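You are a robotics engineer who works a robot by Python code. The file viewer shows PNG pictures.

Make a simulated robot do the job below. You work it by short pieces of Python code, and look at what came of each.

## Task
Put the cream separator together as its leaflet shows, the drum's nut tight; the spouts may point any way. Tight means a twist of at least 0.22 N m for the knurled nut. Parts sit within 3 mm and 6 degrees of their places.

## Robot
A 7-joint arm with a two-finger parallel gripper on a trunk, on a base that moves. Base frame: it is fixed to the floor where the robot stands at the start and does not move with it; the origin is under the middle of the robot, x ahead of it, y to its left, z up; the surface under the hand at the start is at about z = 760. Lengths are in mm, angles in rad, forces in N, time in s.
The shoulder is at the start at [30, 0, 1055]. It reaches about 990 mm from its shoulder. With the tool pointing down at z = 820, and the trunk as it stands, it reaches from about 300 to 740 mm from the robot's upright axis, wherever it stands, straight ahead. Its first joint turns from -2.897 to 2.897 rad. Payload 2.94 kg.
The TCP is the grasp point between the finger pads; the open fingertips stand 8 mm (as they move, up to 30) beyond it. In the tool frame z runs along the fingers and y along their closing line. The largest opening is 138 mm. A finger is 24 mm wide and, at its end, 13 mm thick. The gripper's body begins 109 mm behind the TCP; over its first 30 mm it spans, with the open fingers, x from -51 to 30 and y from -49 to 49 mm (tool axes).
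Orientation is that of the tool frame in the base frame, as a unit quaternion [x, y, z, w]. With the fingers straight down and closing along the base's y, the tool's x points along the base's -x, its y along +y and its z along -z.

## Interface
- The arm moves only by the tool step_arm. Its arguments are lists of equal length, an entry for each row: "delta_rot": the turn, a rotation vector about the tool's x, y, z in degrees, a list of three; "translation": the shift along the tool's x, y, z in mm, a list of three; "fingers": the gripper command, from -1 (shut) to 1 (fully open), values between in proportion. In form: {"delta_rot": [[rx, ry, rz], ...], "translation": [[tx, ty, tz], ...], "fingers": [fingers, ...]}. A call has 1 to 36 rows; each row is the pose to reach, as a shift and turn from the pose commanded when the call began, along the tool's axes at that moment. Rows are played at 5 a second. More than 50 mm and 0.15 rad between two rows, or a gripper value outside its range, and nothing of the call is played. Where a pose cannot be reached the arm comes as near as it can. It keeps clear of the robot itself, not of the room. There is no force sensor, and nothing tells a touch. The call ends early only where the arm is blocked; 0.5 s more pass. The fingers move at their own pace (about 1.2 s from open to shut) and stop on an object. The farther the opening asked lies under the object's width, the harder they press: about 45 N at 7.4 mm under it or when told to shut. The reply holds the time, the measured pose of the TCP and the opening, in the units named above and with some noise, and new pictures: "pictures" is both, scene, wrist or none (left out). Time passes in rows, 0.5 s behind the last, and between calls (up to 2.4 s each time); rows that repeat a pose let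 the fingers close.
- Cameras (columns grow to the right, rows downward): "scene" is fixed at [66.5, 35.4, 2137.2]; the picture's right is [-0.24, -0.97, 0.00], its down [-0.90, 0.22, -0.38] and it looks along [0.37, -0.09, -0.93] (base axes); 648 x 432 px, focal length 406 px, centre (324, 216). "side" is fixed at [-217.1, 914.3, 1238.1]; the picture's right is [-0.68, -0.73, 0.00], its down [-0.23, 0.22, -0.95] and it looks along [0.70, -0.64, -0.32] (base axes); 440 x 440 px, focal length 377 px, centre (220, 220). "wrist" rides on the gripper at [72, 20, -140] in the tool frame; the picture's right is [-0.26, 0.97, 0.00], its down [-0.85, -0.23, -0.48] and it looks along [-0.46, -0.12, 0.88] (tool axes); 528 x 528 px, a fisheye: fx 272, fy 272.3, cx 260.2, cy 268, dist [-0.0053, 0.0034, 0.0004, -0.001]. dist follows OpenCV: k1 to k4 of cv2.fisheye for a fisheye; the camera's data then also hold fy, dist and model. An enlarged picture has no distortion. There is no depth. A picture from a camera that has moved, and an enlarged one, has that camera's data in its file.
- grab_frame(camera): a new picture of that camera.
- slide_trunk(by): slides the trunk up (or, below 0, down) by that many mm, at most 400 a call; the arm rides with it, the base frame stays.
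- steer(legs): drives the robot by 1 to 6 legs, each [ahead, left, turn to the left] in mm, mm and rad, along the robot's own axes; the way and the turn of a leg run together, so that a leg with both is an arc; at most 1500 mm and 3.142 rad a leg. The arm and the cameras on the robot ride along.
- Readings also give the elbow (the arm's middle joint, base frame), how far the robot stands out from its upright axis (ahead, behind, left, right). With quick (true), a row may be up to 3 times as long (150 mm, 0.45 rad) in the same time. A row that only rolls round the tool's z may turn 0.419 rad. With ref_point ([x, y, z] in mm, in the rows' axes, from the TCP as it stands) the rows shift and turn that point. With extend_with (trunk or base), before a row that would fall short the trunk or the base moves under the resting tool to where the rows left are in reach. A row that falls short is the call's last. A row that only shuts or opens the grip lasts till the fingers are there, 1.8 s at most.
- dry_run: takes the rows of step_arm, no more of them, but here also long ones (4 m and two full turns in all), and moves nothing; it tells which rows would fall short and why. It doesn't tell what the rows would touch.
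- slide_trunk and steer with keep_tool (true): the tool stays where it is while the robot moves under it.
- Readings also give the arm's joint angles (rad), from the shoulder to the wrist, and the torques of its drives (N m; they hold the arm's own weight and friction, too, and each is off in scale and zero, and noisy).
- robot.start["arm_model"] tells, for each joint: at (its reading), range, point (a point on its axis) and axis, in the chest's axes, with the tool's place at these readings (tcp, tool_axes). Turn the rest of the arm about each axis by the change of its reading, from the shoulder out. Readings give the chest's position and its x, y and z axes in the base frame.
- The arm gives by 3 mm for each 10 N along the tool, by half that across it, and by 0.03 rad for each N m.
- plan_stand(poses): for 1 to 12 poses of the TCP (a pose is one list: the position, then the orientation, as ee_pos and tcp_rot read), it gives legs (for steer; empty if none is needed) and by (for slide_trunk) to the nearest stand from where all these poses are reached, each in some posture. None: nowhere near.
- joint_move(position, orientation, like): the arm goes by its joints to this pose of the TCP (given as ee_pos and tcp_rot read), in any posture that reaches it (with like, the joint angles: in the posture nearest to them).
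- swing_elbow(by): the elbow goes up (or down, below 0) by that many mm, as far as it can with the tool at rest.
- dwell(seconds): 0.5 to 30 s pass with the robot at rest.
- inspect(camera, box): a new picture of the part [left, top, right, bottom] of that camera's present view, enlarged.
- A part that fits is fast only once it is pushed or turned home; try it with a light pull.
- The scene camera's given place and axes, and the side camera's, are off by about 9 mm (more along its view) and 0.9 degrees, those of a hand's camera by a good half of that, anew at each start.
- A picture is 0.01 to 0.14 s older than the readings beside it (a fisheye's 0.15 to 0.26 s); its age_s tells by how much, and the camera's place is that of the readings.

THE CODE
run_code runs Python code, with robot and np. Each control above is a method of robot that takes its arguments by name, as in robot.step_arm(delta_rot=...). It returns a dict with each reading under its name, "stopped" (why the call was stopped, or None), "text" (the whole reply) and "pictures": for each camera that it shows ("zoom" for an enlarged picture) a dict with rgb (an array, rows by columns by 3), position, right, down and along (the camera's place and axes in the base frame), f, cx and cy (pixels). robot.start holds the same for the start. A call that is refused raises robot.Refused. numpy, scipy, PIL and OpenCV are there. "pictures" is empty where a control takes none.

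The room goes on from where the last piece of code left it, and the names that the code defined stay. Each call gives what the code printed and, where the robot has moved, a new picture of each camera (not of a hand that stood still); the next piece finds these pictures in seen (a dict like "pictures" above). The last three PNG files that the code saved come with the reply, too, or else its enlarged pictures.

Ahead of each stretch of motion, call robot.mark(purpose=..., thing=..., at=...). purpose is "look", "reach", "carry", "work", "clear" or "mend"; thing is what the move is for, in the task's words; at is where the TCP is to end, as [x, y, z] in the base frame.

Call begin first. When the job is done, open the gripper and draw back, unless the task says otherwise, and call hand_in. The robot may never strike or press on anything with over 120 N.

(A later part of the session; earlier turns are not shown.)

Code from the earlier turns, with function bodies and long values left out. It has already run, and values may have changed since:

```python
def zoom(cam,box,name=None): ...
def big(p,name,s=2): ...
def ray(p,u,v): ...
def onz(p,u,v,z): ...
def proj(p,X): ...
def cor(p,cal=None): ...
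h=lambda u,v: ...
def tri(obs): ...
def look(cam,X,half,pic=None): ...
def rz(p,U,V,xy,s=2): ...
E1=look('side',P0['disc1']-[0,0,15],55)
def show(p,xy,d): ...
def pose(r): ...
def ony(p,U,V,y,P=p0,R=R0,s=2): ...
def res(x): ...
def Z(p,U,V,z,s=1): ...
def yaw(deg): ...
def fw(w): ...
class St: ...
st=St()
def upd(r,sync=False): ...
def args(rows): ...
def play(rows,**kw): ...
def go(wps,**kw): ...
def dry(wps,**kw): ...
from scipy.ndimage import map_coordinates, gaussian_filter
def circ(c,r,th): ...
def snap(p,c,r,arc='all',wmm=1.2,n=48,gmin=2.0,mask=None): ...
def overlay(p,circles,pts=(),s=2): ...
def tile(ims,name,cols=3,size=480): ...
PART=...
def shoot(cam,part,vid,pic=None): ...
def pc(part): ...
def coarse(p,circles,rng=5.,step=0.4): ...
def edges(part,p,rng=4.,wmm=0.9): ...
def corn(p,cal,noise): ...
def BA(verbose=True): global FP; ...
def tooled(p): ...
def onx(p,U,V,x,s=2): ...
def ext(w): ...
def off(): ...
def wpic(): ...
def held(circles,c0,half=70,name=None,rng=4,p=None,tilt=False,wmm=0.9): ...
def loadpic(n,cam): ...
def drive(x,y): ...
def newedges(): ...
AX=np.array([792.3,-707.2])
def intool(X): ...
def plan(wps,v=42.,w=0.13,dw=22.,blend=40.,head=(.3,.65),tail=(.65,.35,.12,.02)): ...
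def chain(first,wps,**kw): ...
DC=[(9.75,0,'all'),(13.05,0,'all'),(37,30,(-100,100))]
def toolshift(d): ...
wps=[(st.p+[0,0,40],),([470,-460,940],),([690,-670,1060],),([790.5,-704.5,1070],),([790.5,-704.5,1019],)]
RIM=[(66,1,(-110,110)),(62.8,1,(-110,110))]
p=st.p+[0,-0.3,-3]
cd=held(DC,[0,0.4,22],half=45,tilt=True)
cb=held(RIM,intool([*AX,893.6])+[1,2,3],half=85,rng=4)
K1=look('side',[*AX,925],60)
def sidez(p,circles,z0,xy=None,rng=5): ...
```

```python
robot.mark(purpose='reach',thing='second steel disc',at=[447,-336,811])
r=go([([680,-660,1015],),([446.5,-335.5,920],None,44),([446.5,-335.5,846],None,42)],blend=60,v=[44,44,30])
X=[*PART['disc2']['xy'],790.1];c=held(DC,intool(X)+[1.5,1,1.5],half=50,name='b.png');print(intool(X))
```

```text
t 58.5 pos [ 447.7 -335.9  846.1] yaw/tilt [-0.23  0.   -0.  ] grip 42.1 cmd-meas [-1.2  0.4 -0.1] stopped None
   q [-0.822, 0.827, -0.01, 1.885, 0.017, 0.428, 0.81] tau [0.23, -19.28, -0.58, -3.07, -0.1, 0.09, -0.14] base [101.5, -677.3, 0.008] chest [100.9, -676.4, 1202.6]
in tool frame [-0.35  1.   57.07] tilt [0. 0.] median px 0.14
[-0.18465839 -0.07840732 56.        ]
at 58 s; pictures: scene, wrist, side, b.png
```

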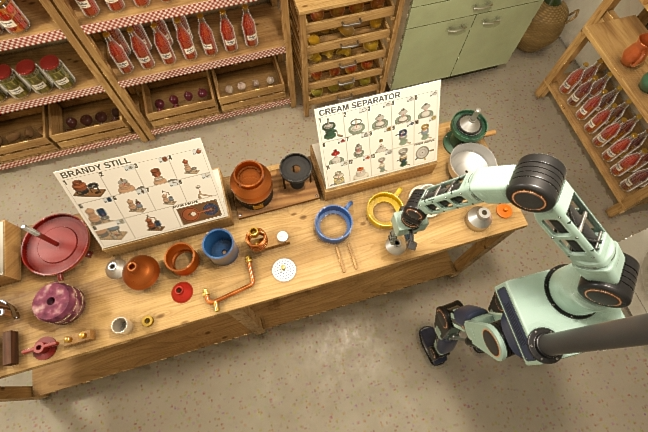

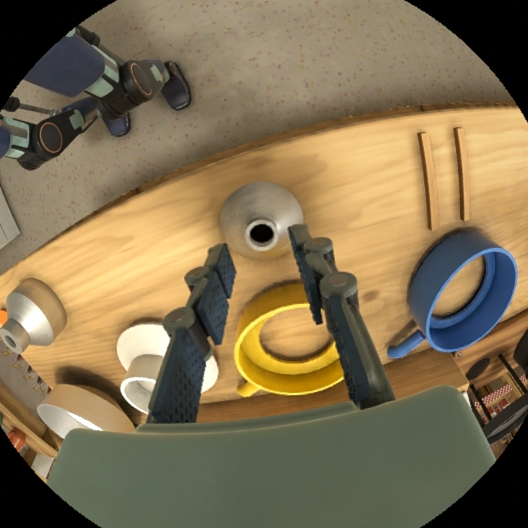

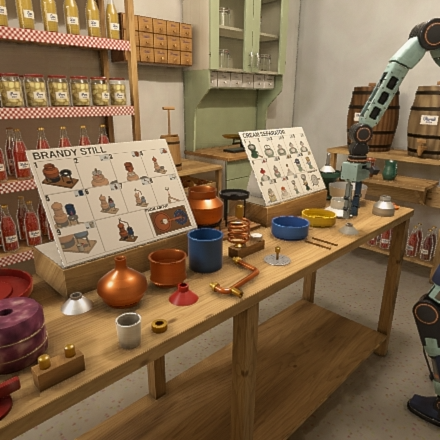

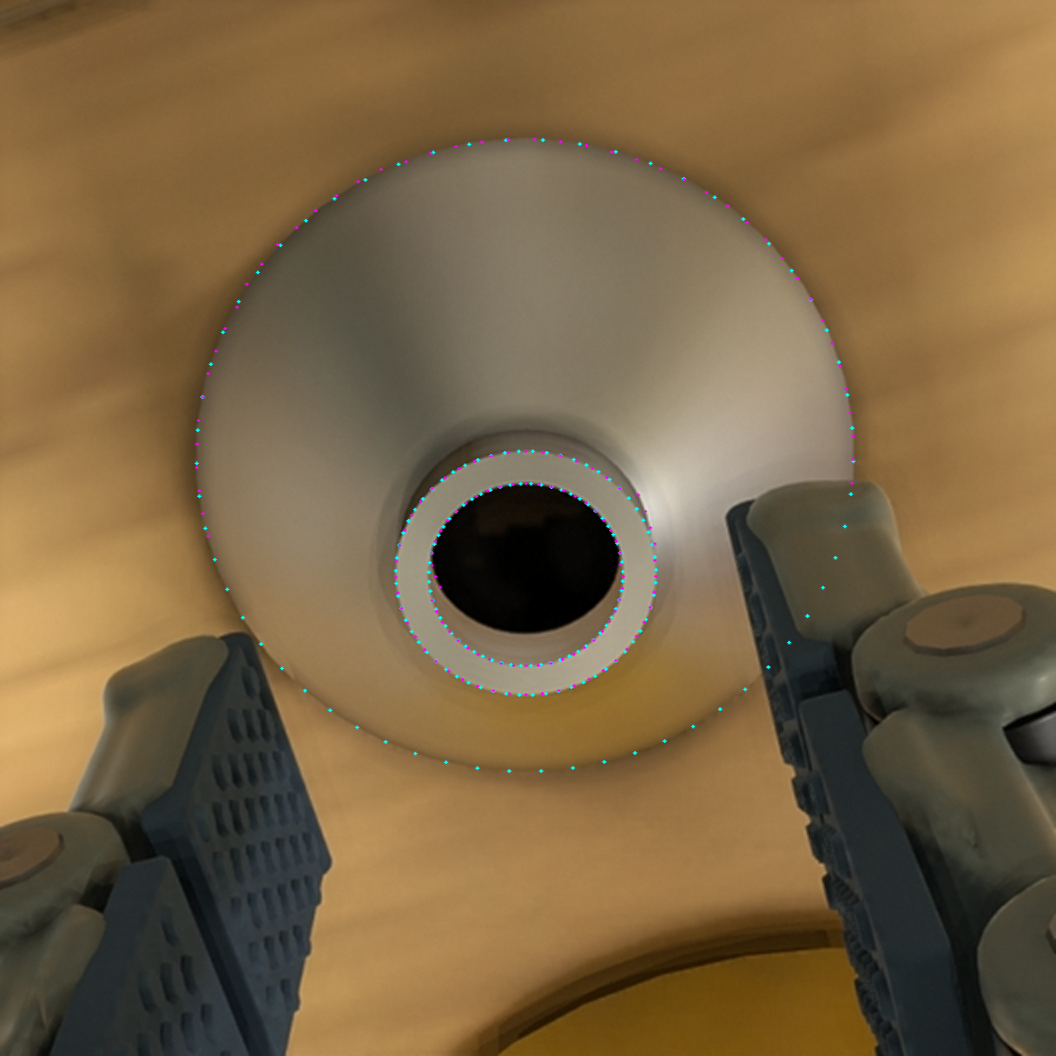

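```python
def grasp(c,want,wopen,wshut,v=14,nshut=3):
    p=toolshift(np.array(c)-want)
    rows=plan([(p,None,wopen)],v=v,tail=(.6,.25))
    return play(rows+[(p,st.R,float(wshut))]*nshut)
r=grasp(c,[0,0.4,22.0],35,23)
cd=held(DC,[0,0.4,22.3],half=45,name='a.png',tilt=True)
```

```text
t 60.6 pos [ 448.2 -335.6  810.5] yaw/tilt [-0.23  0.11 -0.11] grip 25.8 cmd-meas [-1.4  0.7  0.4] stopped None
   q [-0.82, 0.915, -0.009, 1.85, 0.019, 0.38, 0.808] tau [0.07, -18.64, -0.26, -2.42, -0.07, -0.06, -0.16] base [101.5, -677.3, 0.008] chest [100.7, -676.6, 1202.6]
in tool frame [ 0.59  0.42 21.99] tilt [0.1 0. ] median px 0.12
at 61 s; pictures: scene, wrist, side, a.png
```

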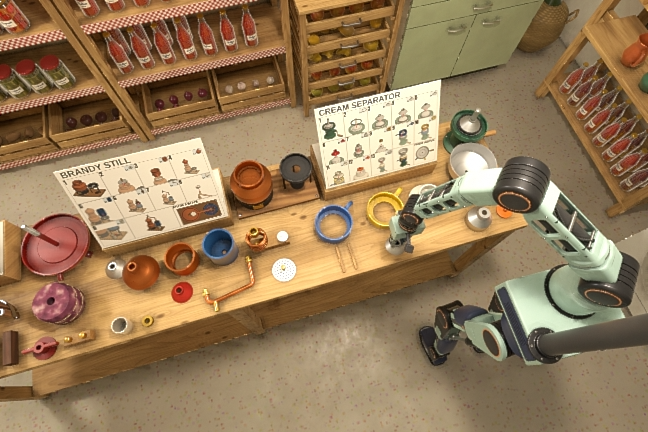

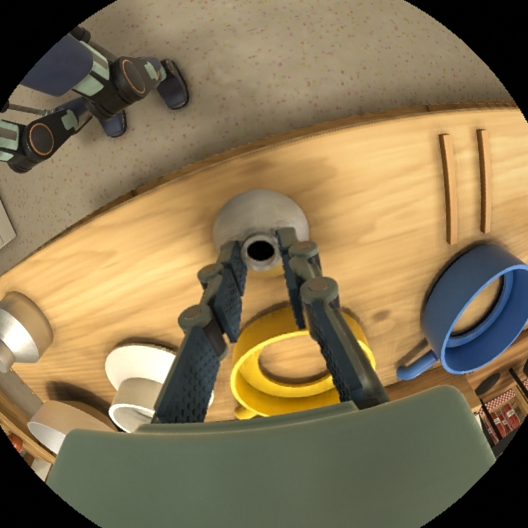

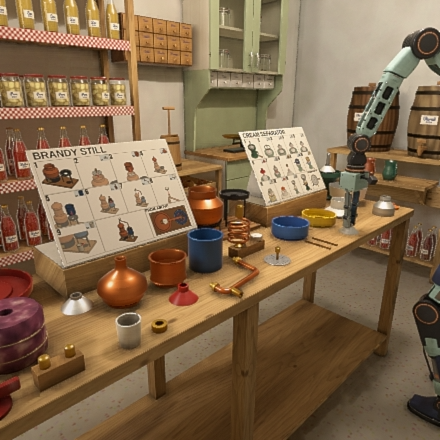

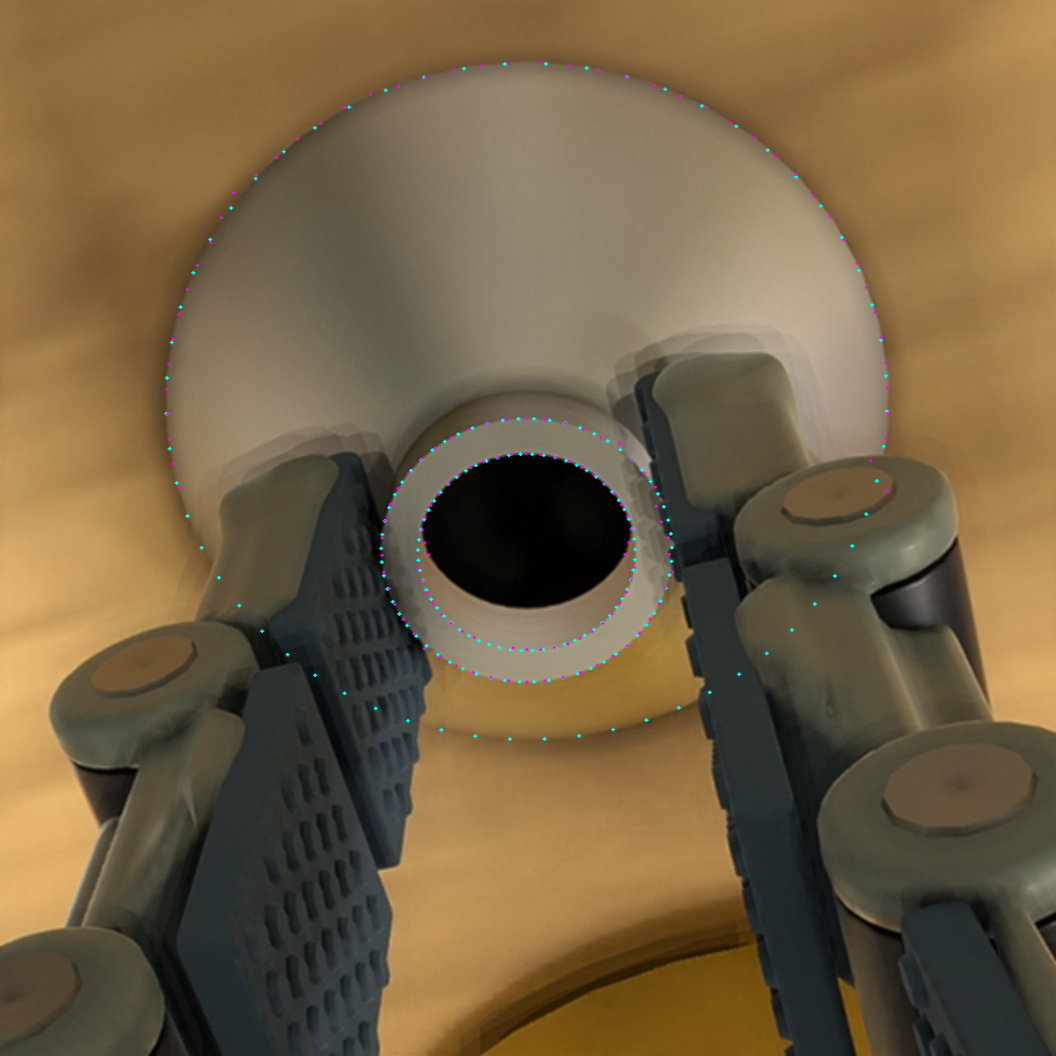

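```python
robot.mark(purpose='carry',thing='second steel disc',at=[791,-705,956])
H=np.array([791.3,-704.7])
wps=[(st.p+[0,0,40],),([470,-370,945],),([680,-660,1060],),([*H,1070],),([*H,1019],)]
r=go(wps,v=[22,40,44,36,22],blend=[20,50,50,18])
def align(circles,c0,half=45,rimz=893.6):
    cd=held(circles,c0,half=half,name='a.png',tilt=True)
    cb=held(RIM,intool([*AX,893.6])+[1.5,1.5,1],half=85,rng=4,name='b.png')
    P,R=pose(st.r);d=R.apply(cb-cd);print('to axis',d[:2].round(2),'part z',round(893.6-d[2],1));return d,cd
d,cd=align(DC,cd)
```

```text
t 65.4 pos [ 792.6 -706.2 1018.8] yaw/tilt [-0.23  0.11 -0.11] grip 25.8 cmd-meas [-1.3  1.5  0.2] stopped None
   q [0.028, 0.991, -0.058, 0.909, 0.049, 1.244, -0.063] tau [-0.58, -25.18, -0.57, -6.16, -0.09, -0.01, -0.08] base [101.5, -677.3, 0.008] chest [100.9, -676.4, 1202.6]
in tool frame [ 0.71  0.44 21.8 ] tilt [0.1 0.1] median px 0.19
in tool frame [  0.2    0.6  127.68] tilt [ 0. -0.] median px 0.22
to axis [ 0.3  -0.05] part z 999.5
at 65 s; pictures: scene, wrist, side, a.png, b.png
```

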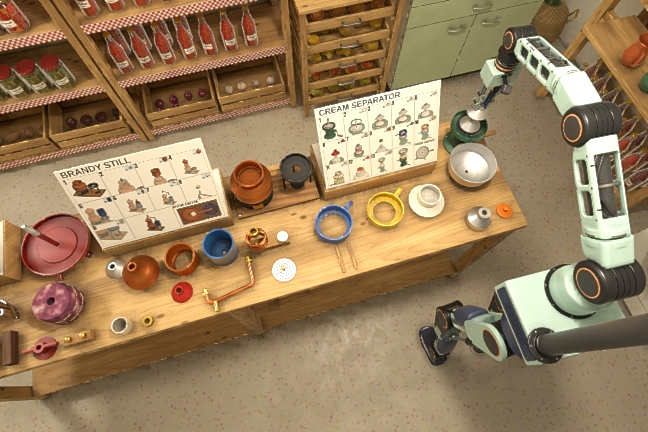

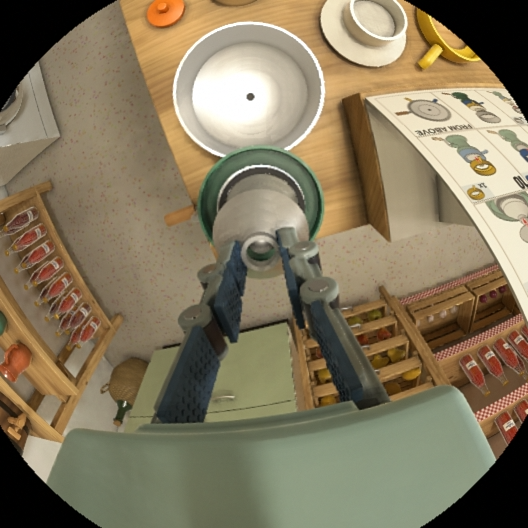

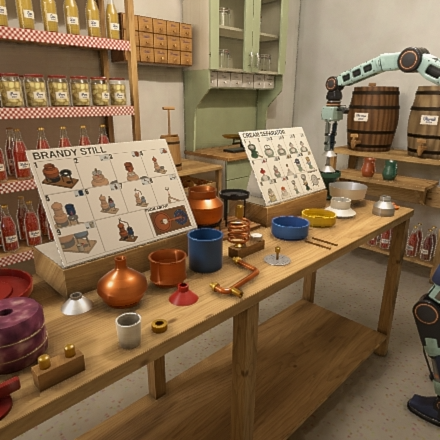

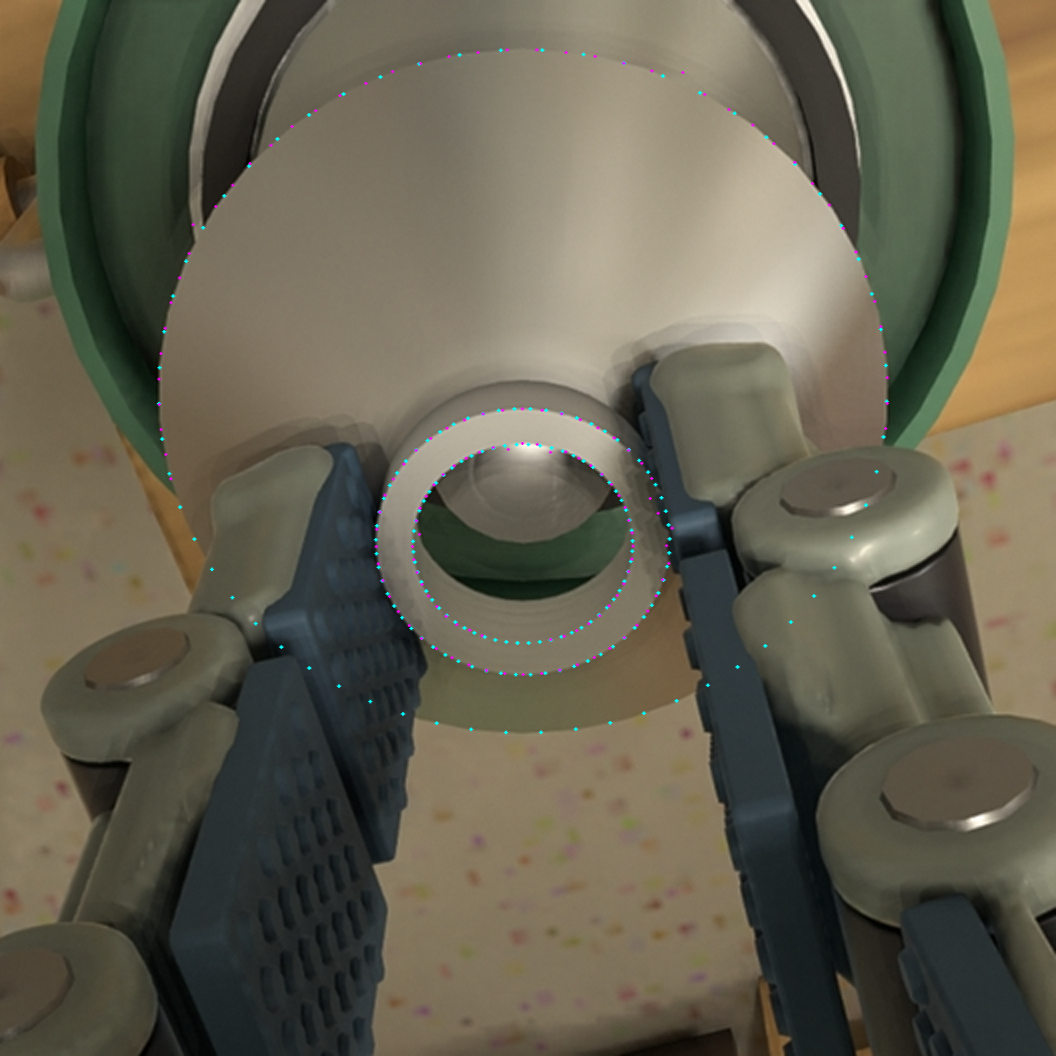

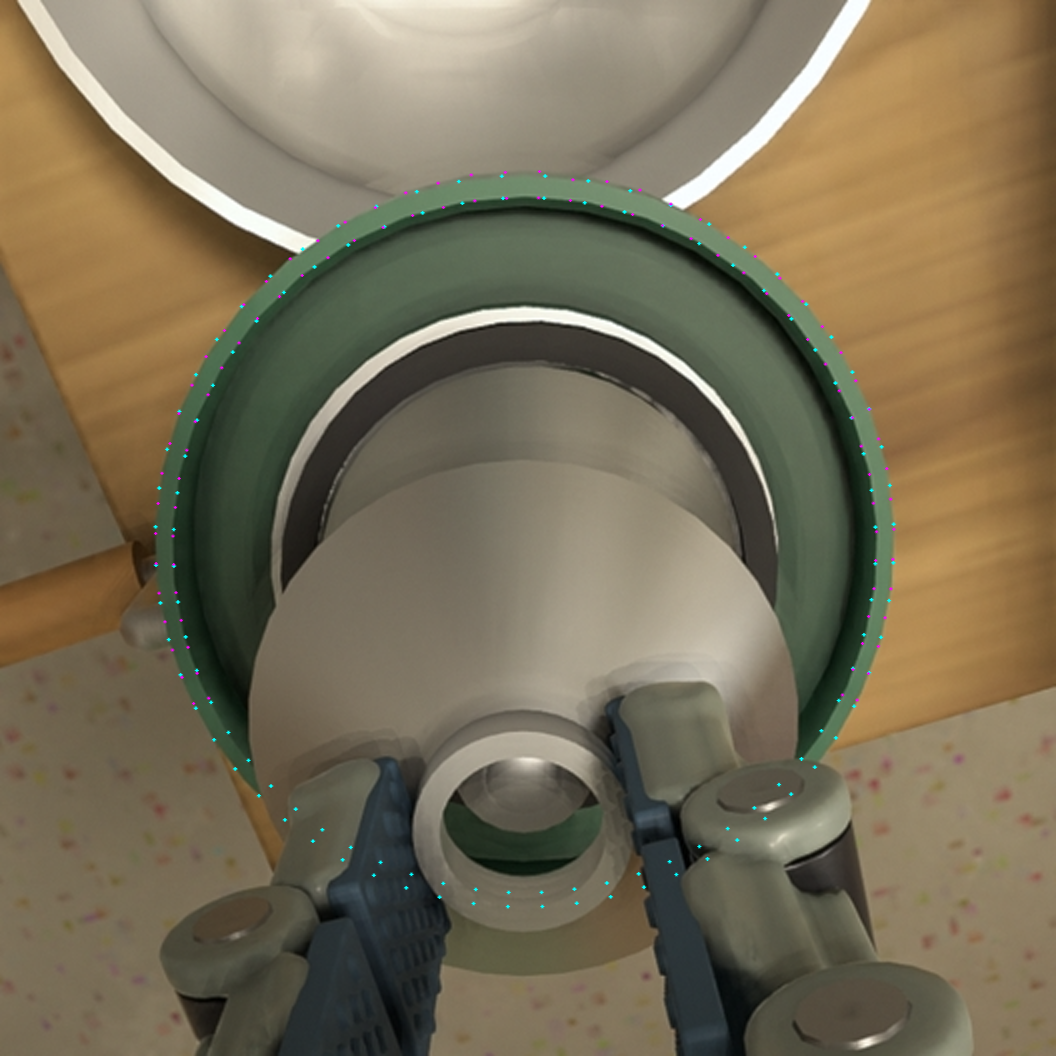

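```python
p=st.p+[0.1,0.0,0]
r=go([(p+[0,0,-22],),(p+[0,0,-53],),(p+[0,0,-64],)],v=[7,16,5],blend=1,tail=(.5,.1))
d,cd=align(DC,cd)
```

```text
t 67.6 pos [ 790.3 -705.1  956.1] yaw/tilt [-0.23  0.11 -0.11] grip 25.8 cmd-meas [ 1.1  0.4 -1.1] stopped None
   q [0.028, 1.065, -0.054, 0.951, 0.051, 1.127, -0.063] tau [-0.58, -23.11, -0.65, -5.61, -0.1, 0.21, -0.12] base [101.5, -677.3, 0.008] chest [100.7, -676.4, 1202.6]
in tool frame [ 0.77  0.46 21.62] tilt [ 0.1 -0. ] median px 0.24
in tool frame [1.900e-01 3.000e-02 6.373e+01] tilt [ 0. -0.] median px 0.23
to axis [ 0.49 -0.52] part z 935.7
at 68 s; pictures: scene, wrist, side, a.png, b.png
```

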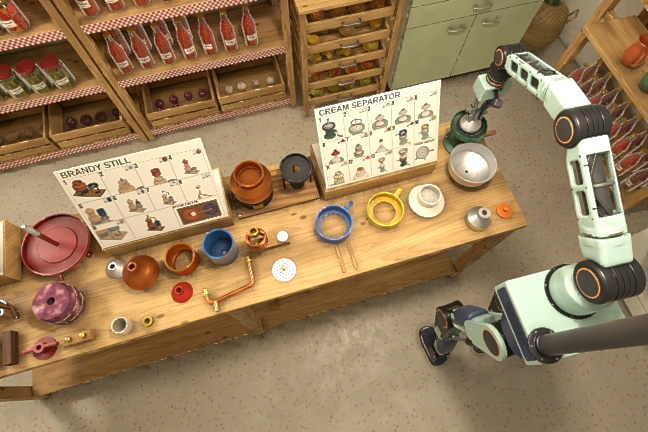

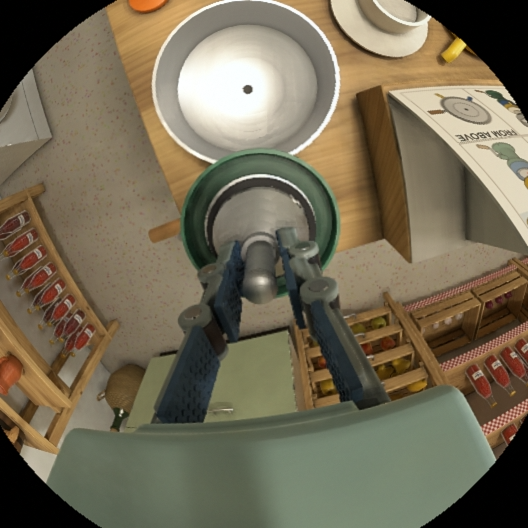

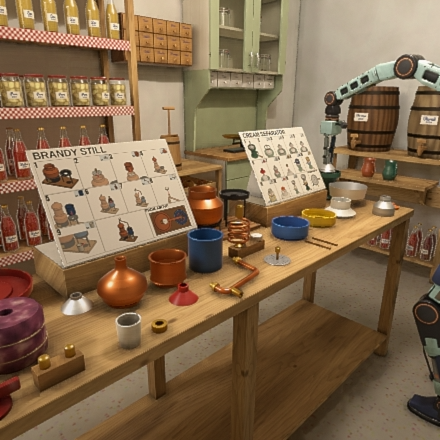

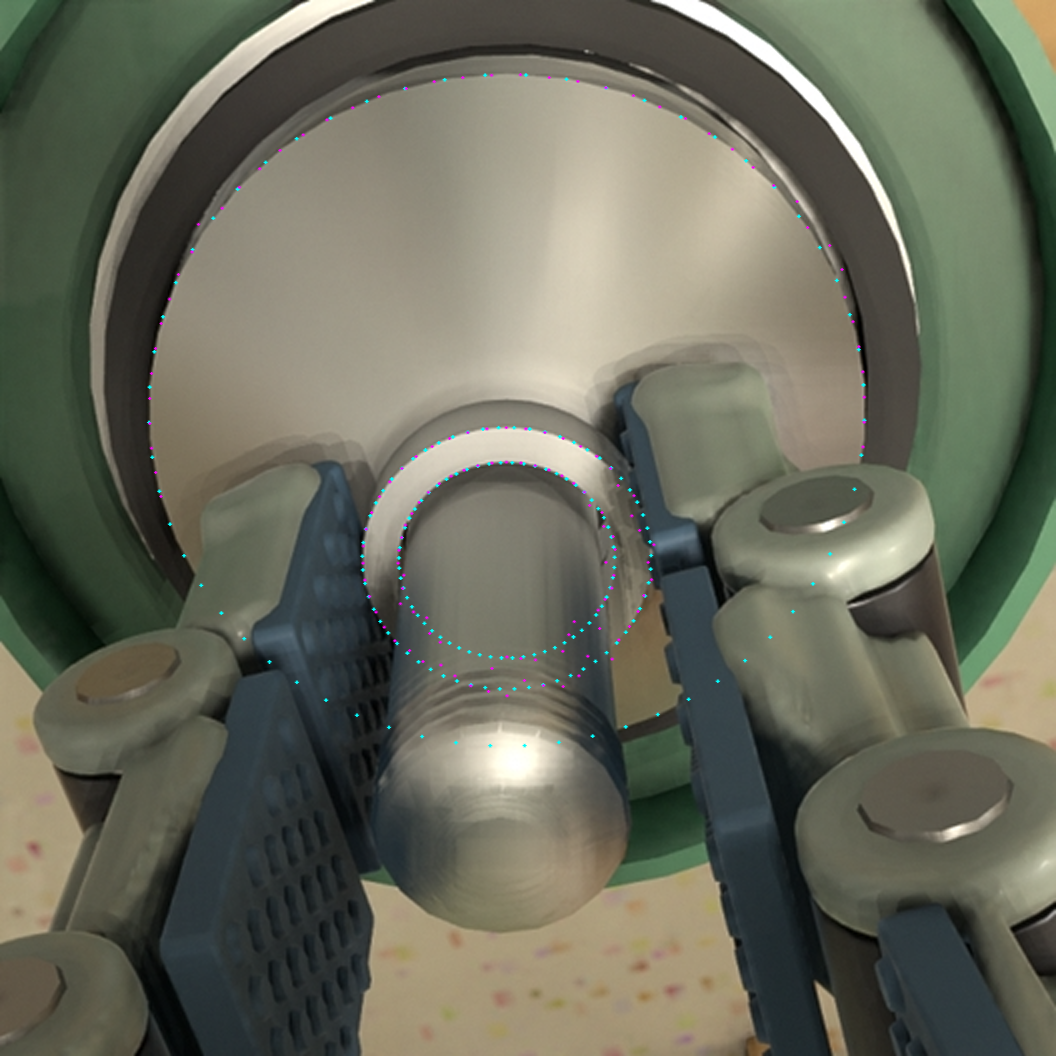

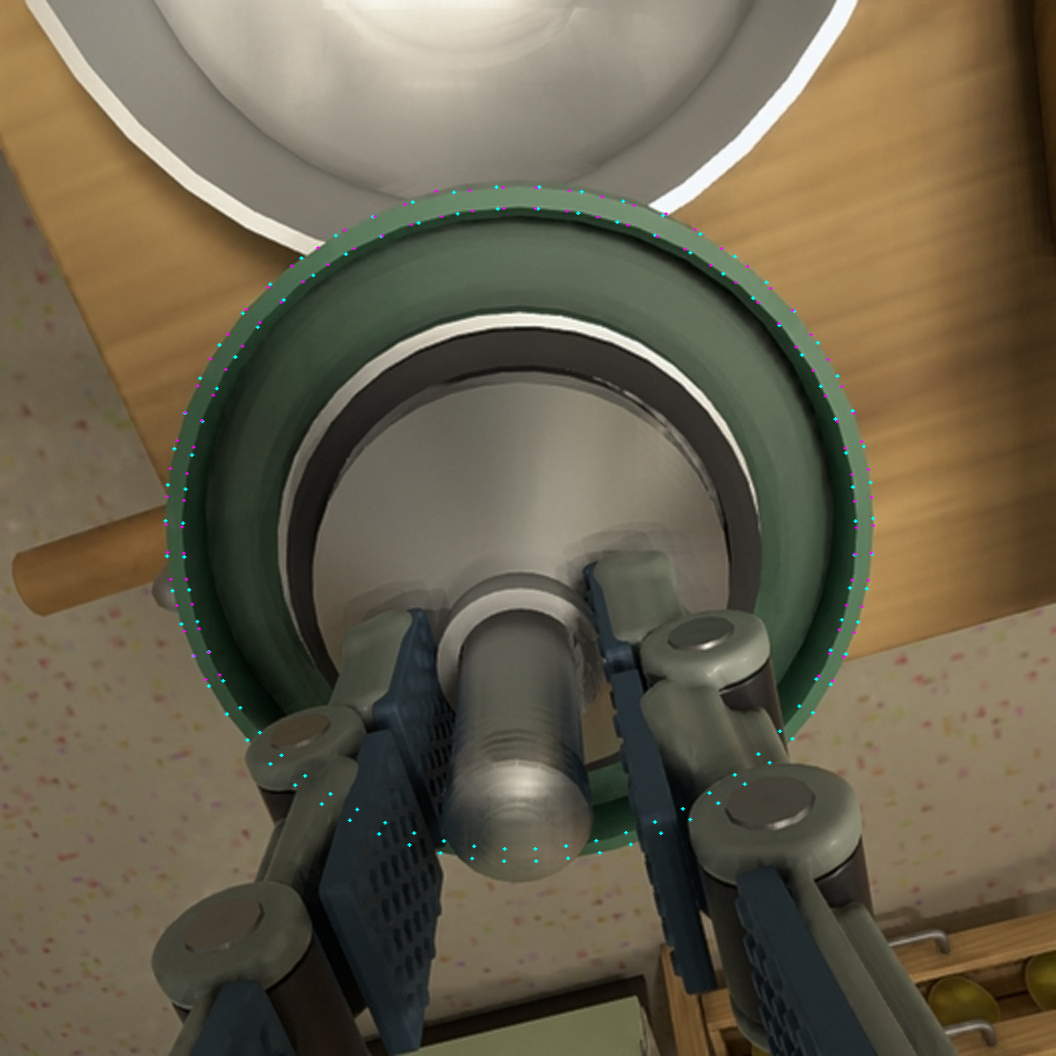

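```python
print('block corner',Z(E1,255,425,760,2),Z(E1,850,212,760,2))
robot.mark(purpose='clear',thing='second steel disc',at=[791,-705,1030])
p=st.p.copy()
r=play(chain([(p,st.R,34.),(p+[0,0,1],st.R,40.)],[(p+[0,0,85],None,42),([660,-670,1035],yaw(15)),([655,-305,1020],yaw(45))],v=[34,44,44],blend=[22,80],tail=(.65,.3,.1)))
K1=look('side',[*AX,925],60);big(K1,'a.png')
robot.mark(purpose='reach',thing='third steel disc',at=[596,631,812])
b=np.array(st.r['chest position'][:2])+PART['disc1']['xy']-pose(st.r)[0][:2];print(b)
r=drive(*b)
```

```text
block corner [641.8 637.3 760. ] [644.6 561.2 760. ]
t 72.2 pos [ 655.1 -305.9 1020.7] yaw/tilt [44.67  0.27 -0.24] grip 41.1 cmd-meas [-0.1  0.9 -0.7] stopped None
   q [-0.531, 0.927, 0.157, 1.037, -0.136, 1.194, -0.094] tau [-0.18, -24.91, 0.62, -6.31, -0.01, 0.08, -0.07] base [101.5, -677.3, 0.008] chest [100.8, -676.3, 1202.6]
[ 41.89111606 261.05002814]
t 80.6 pos [ 600.1  634.4 1019.7] yaw/tilt [44.41  0.13 -0.3 ] grip 41.1 cmd-meas [0. 0. 0.] stopped None
   q [-0.531, 0.925, 0.157, 1.038, -0.136, 1.19, -0.096] tau [-0.31, -23.94, 0.18, -6.58, -0.16, 0.12, -0.07] base [42.0, 265.0, 0.004] chest [42.9, 265.0, 1203.8]
at 81 s; pictures: scene, wrist, side, a.png
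```

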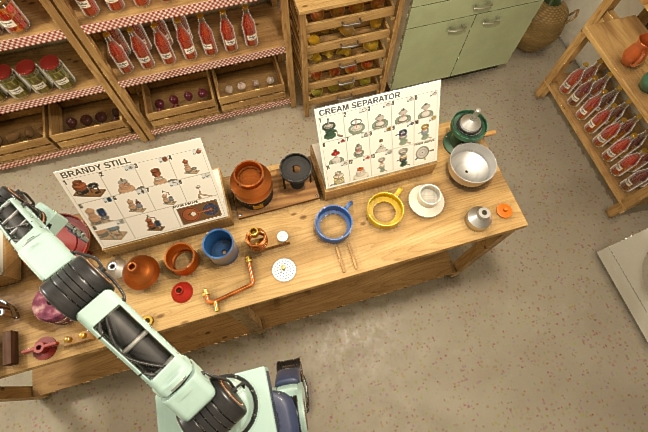

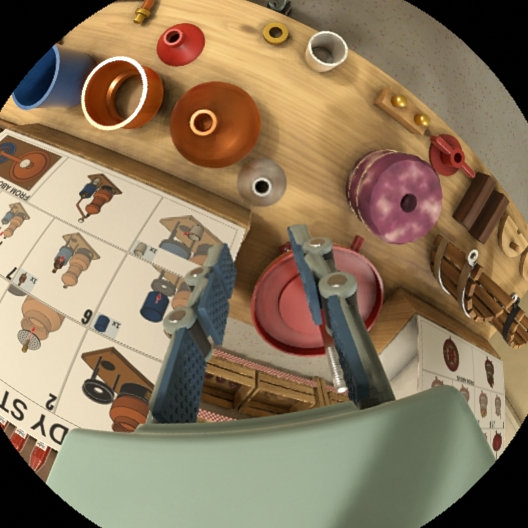

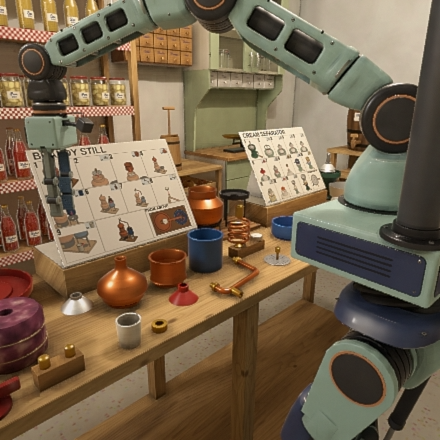

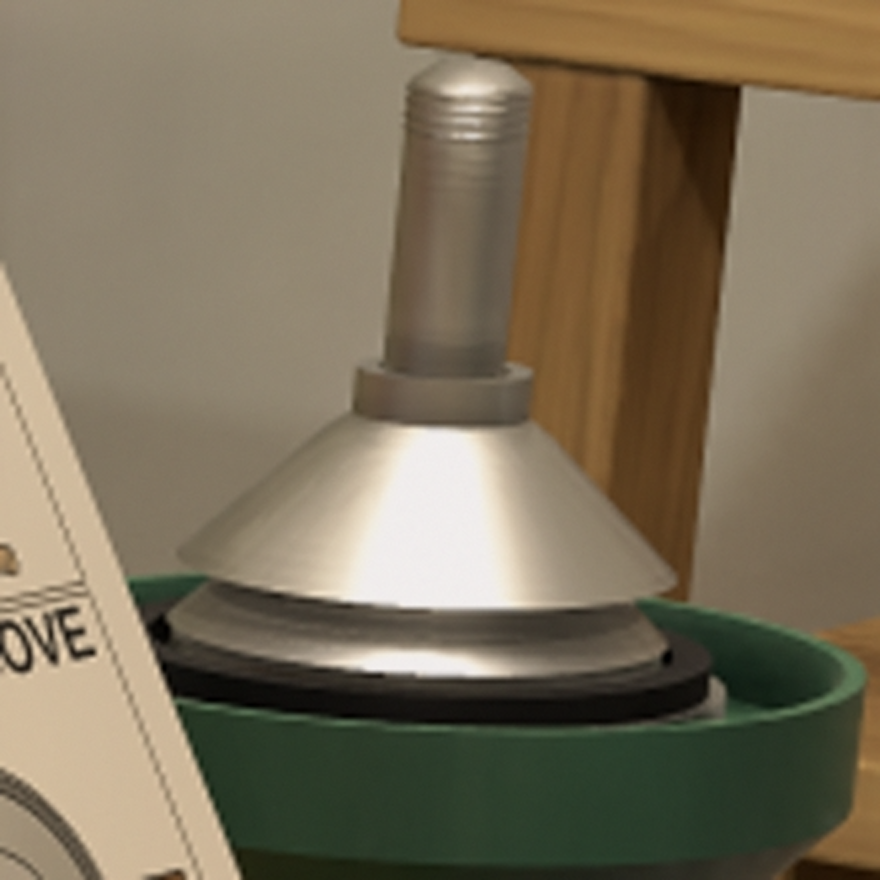

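```python
X=np.array([*PART['disc1']['xy'],790.1])
c=held(DC,intool(X),half=55,rng=5);print(intool(X))
P,R=pose(st.r);Xc=P+R.apply(c);print(Xc)
r=go([([*Xc[:2],920],yaw(30),38),([*Xc[:2],846],)],v=[40,28])
c=held(DC,intool([*Xc[:2],790.1])+[0,0,1],half=50,name='b.png',rng=5);print(intool(X))
K1=look('side',[596,631,830],90);big(K1,'a.png')
```

```text
in tool frame [  3.07   2.77 232.21] tilt [ 0. -0.] median px 0.09
[  3.65943882   1.13130951 229.62027427]
[595.46173357 633.02220038 787.50342692]
t 82.9 pos [595.  633.4 847.2] yaw/tilt [30.27 -0.14 -0.08] grip 37.8 cmd-meas [ 0.5 -0.4 -1.2] stopped None
   q [-0.565, 1.171, 0.089, 1.082, -0.105, 0.894, 0.141] tau [-0.84, -25.51, -0.26, -5.07, -0.15, 0.04, -0.06] base [42.0, 264.8, 0.004] chest [42.9, 265.3, 1203.3]
in tool frame [ 0.83 -1.27 58.78] tilt [0. 0.] median px 0.13
[ 3.46255646e-02 -2.14441598e+00  5.71054413e+01]
at 83 s; pictures: scene, wrist, side, b.png, a.png
```

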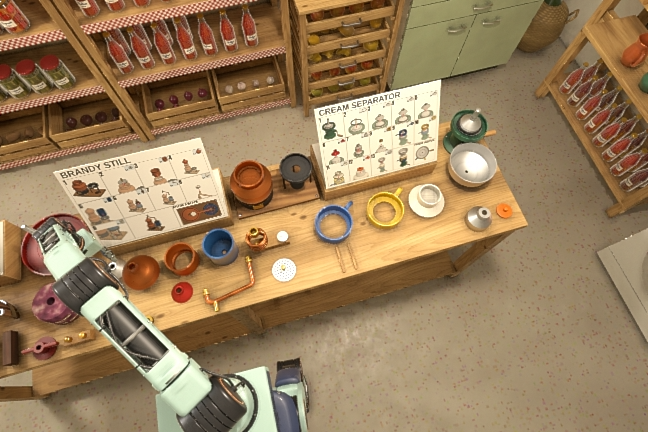

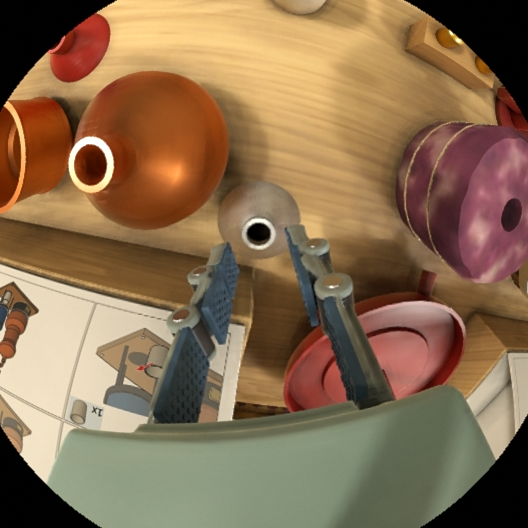

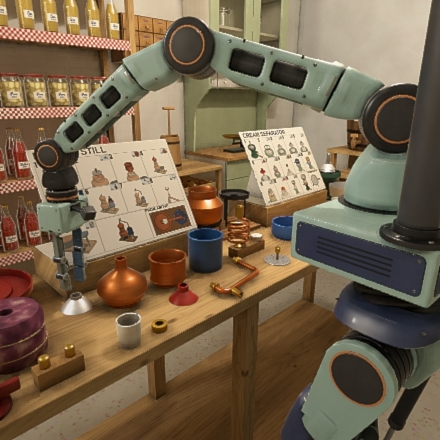

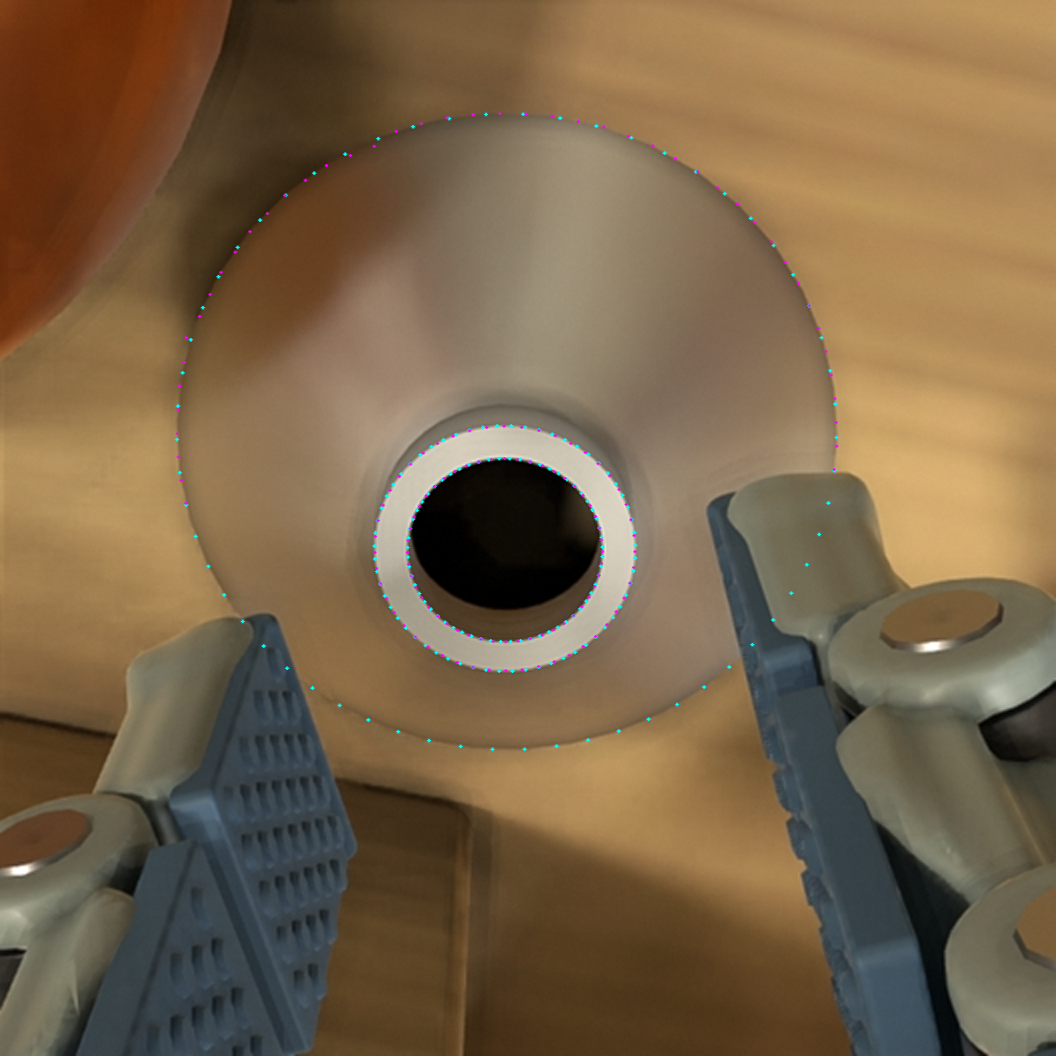

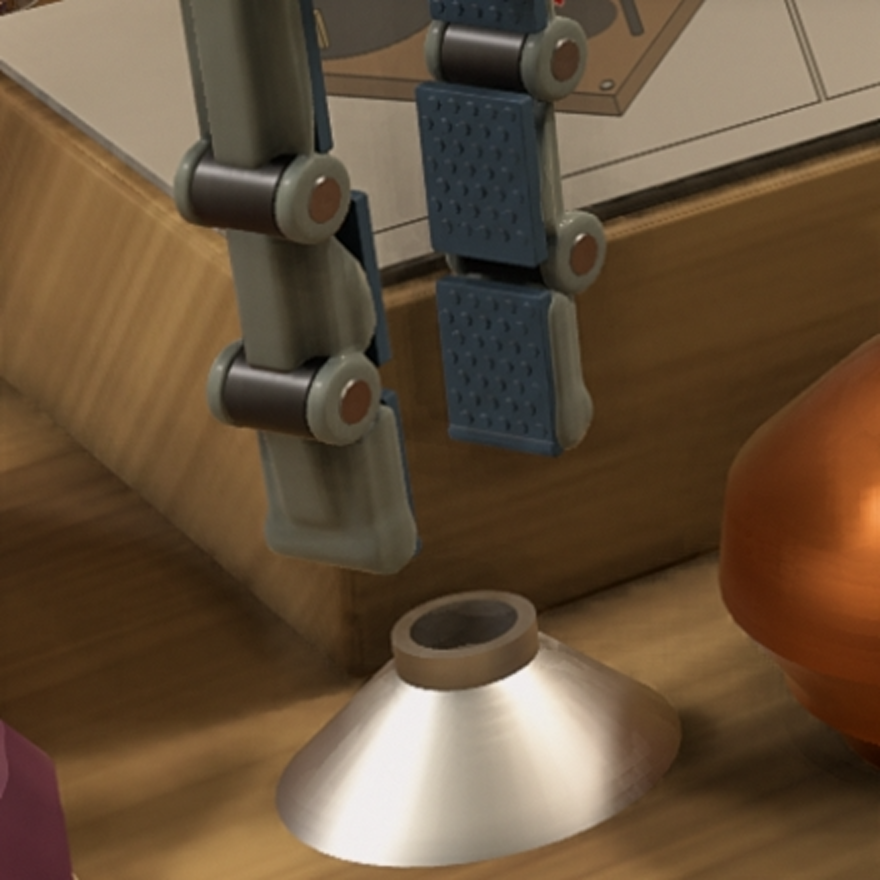

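```python
r=grasp(c,[0,0.4,22.0],34,23)
cd=held(DC,[0,0.4,22.3],half=45,name='a.png',tilt=True)
```

```text
t 85.1 pos [595.  630.6 811.2] yaw/tilt [29.91 -0.03 -0.11] grip 26.1 cmd-meas [ 0.6  0.6 -2. ] stopped None
   q [-0.565, 1.241, 0.084, 1.051, -0.106, 0.853, 0.145] tau [-0.04, -23.33, 0.04, -4.36, -0.07, 0.03, -0.13] base [42.0, 264.8, 0.004] chest [42.7, 265.2, 1203.3]
in tool frame [-0.71  0.44 21.73] tilt [0.1 0.1] median px 0.13
at 85 s; pictures: scene, wrist, side, a.png
```

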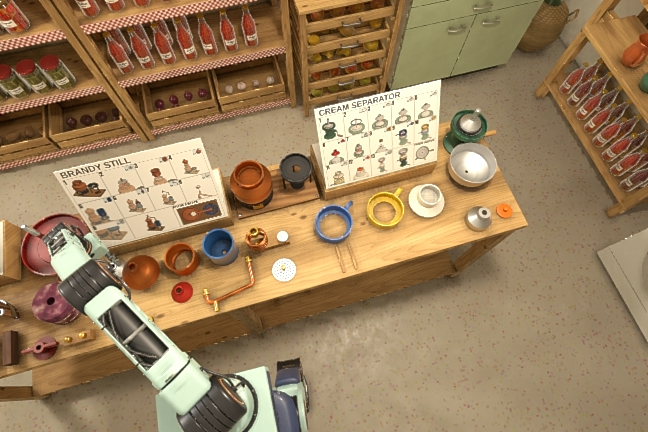

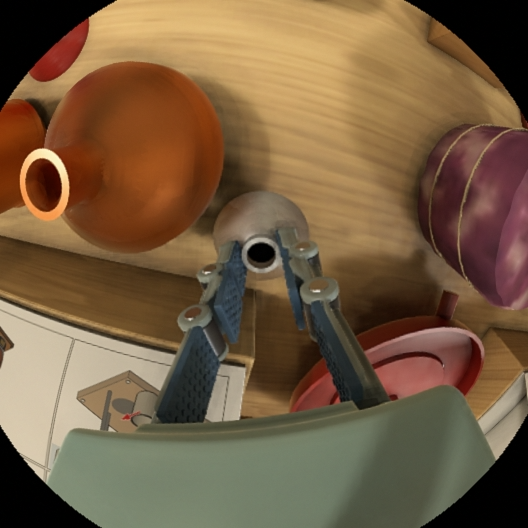

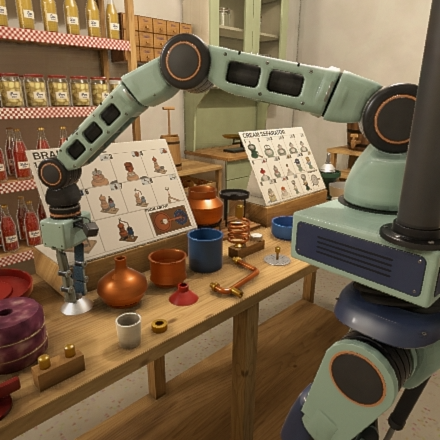

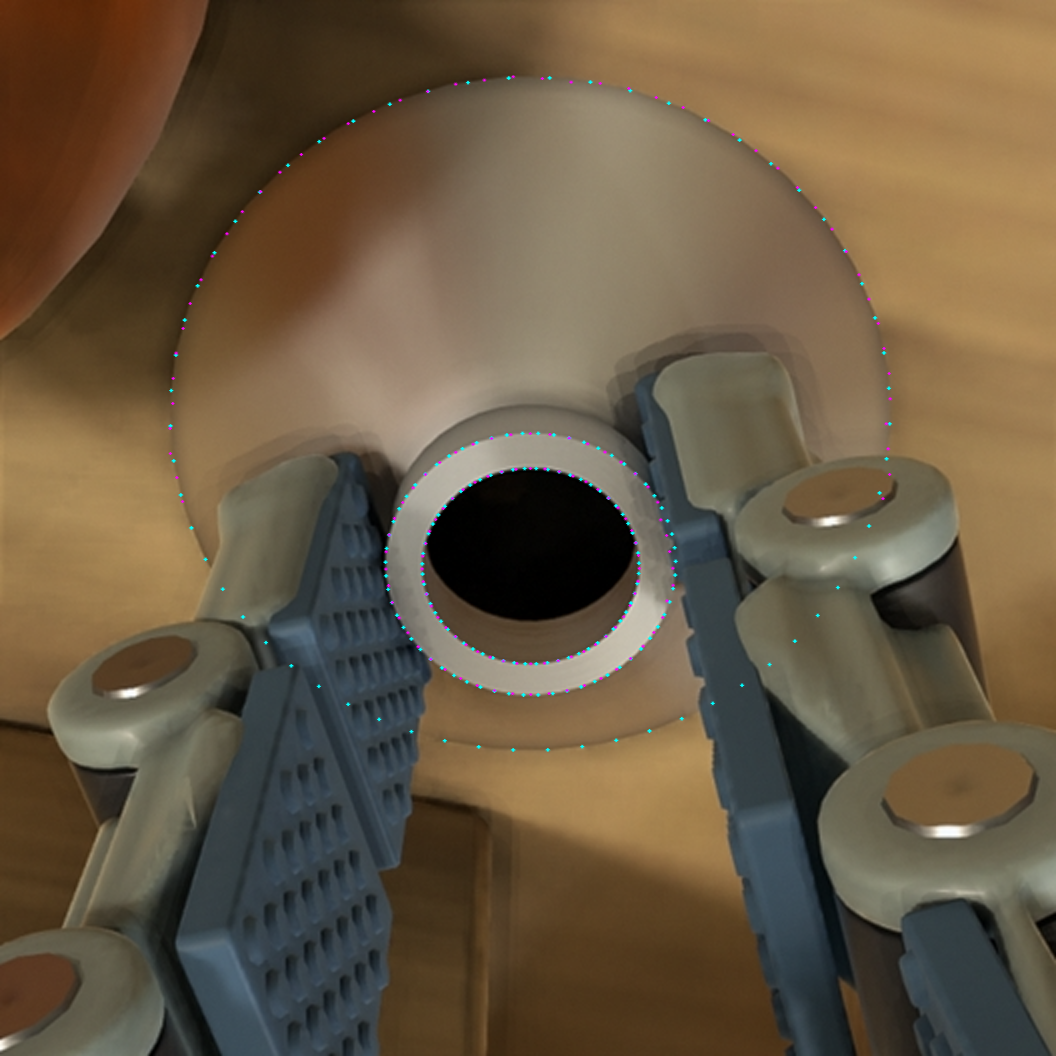

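```python
robot.mark(purpose='carry',thing='third steel disc',at=[791,-705,966])
b=np.array(st.r['chest position'][:2])
r=go([(st.p+[-3,3,40],),(st.p+[-10,8,180],),([b[0]+540,b[1]-25,1065],yaw(0))],v=[20,38,44],blend=[15,50],tail=(.65,.3,.1))
if r['grip_width']>24.5:
    r=drive(99,-680)
    cb=held(RIM[:1]+[(66,1,(70,290))],intool([*AX,893.6]),half=85,rng=5,name='a.png');P,R=pose(st.r);print(P+R.apply(cb))
```

```text
t 89.2 pos [ 583.2  240.3 1066.4] yaw/tilt [ 0.11  0.23 -0.  ] grip 26.1 cmd-meas [-0.5 -0.1 -1.4] stopped None
   q [0.007, 0.494, -0.063, 1.669, 0.037, 0.984, -0.08] tau [-0.71, -17.41, -1.04, -5.91, -0.22, 0.1, -0.05] base [42.0, 264.8, 0.004] chest [42.9, 265.4, 1203.3]
t 97.8 pos [ 637.9 -714.2 1066.2] yaw/tilt [ 0.11  0.23 -0.  ] grip 26.1 cmd-meas [0. 0. 0.] stopped None
   q [0.005, 0.494, -0.063, 1.669, 0.035, 0.984, -0.079] tau [-0.59, -17.95, -0.82, -5.91, -0.15, 0.07, -0.06] base [94.9, -689.8, 0.001] chest [99.6, -689.6, 1202.6]
in tool frame [-153.8     7.55  172.22] tilt [0. 0.] median px 0.39
[ 790.99669806 -706.34482504  893.36623874]
at 98 s; pictures: scene, wrist, side, a.png
```

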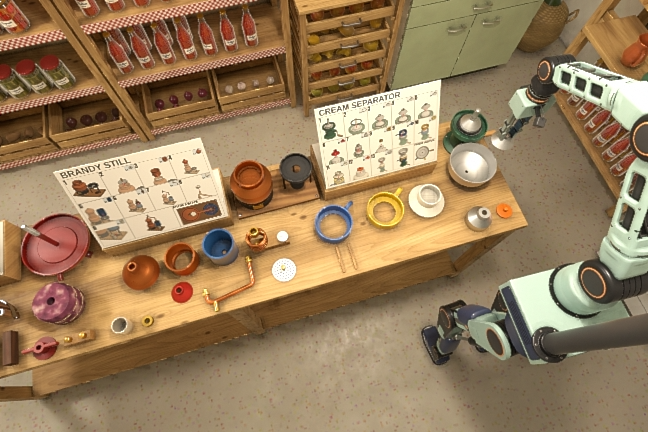

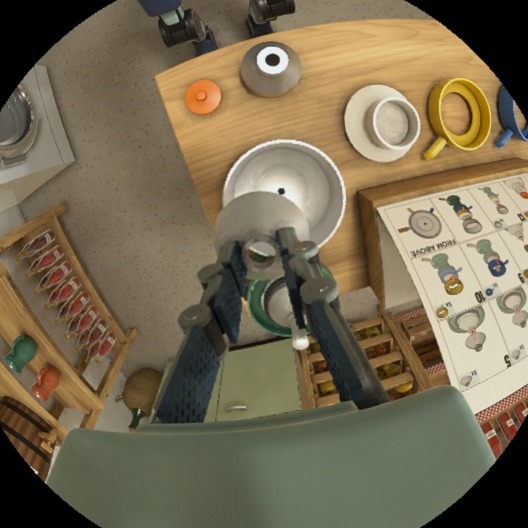

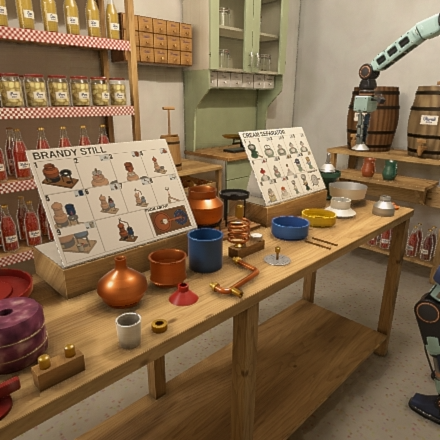

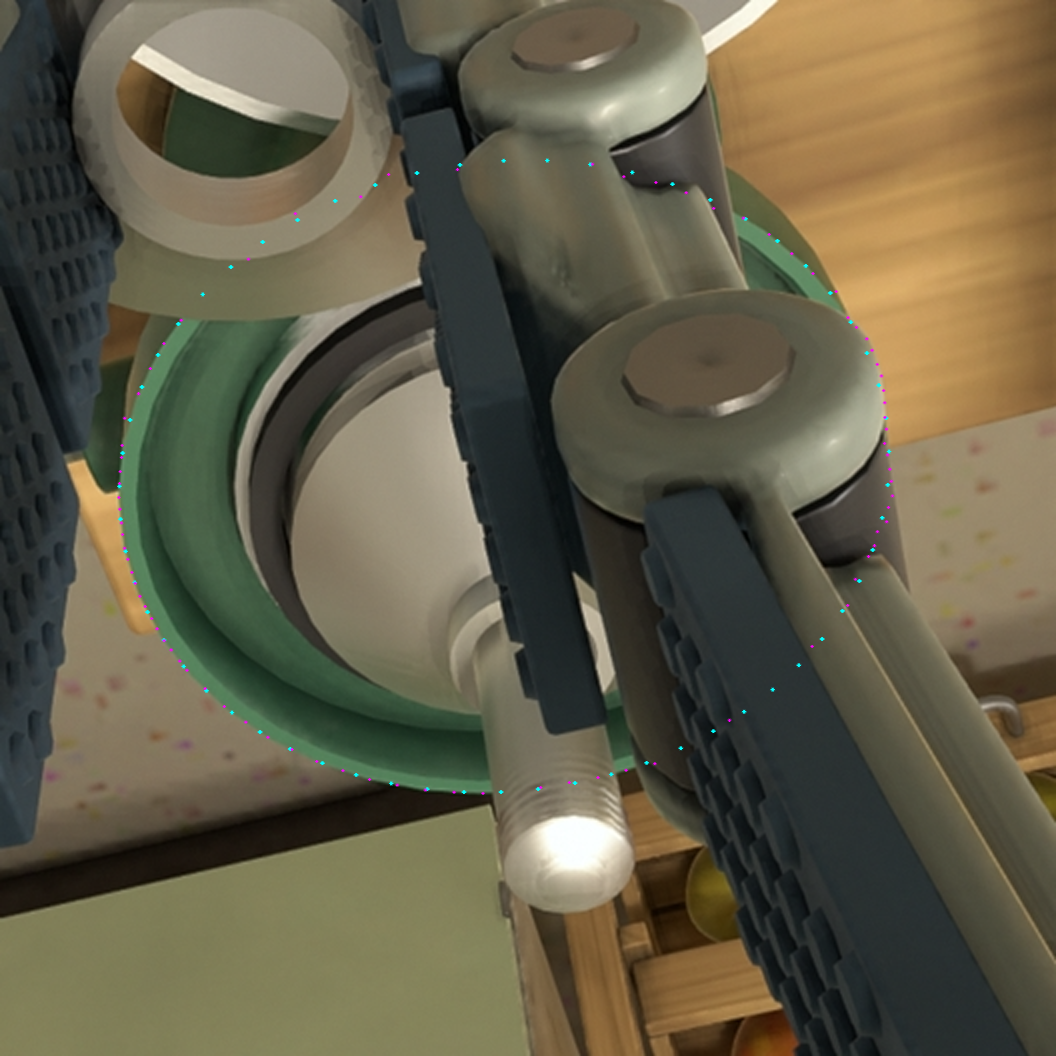

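```python
H=np.array([790.2,-705.3])
r=go([([*H,1066],yaw(0)),([*H,1019],)],v=[40,22],blend=18)
d,cd=align(DC,cd)
```

```text
t 99.9 pos [ 788.9 -704.3 1018.3] yaw/tilt [ 0.    0.   -0.11] grip 26.1 cmd-meas [ 1.3 -1.   0.7] stopped None
   q [0.005, 0.986, -0.051, 0.922, 0.042, 1.234, -0.045] tau [-0.35, -25.54, -0.62, -6.49, -0.16, 0.08, -0.12] base [94.9, -689.7, 0.001] chest [99.9, -689.1, 1202.6]
in tool frame [-0.67  0.39 21.89] tilt [0.1 0.1] median px 0.17
in tool frame [ -1.52  -0.17 126.75] tilt [ 0. -0.] median px 0.24
to axis [ 0.85 -0.77] part z 998.5
at 100 s; pictures: scene, wrist, side, a.png, b.png
```

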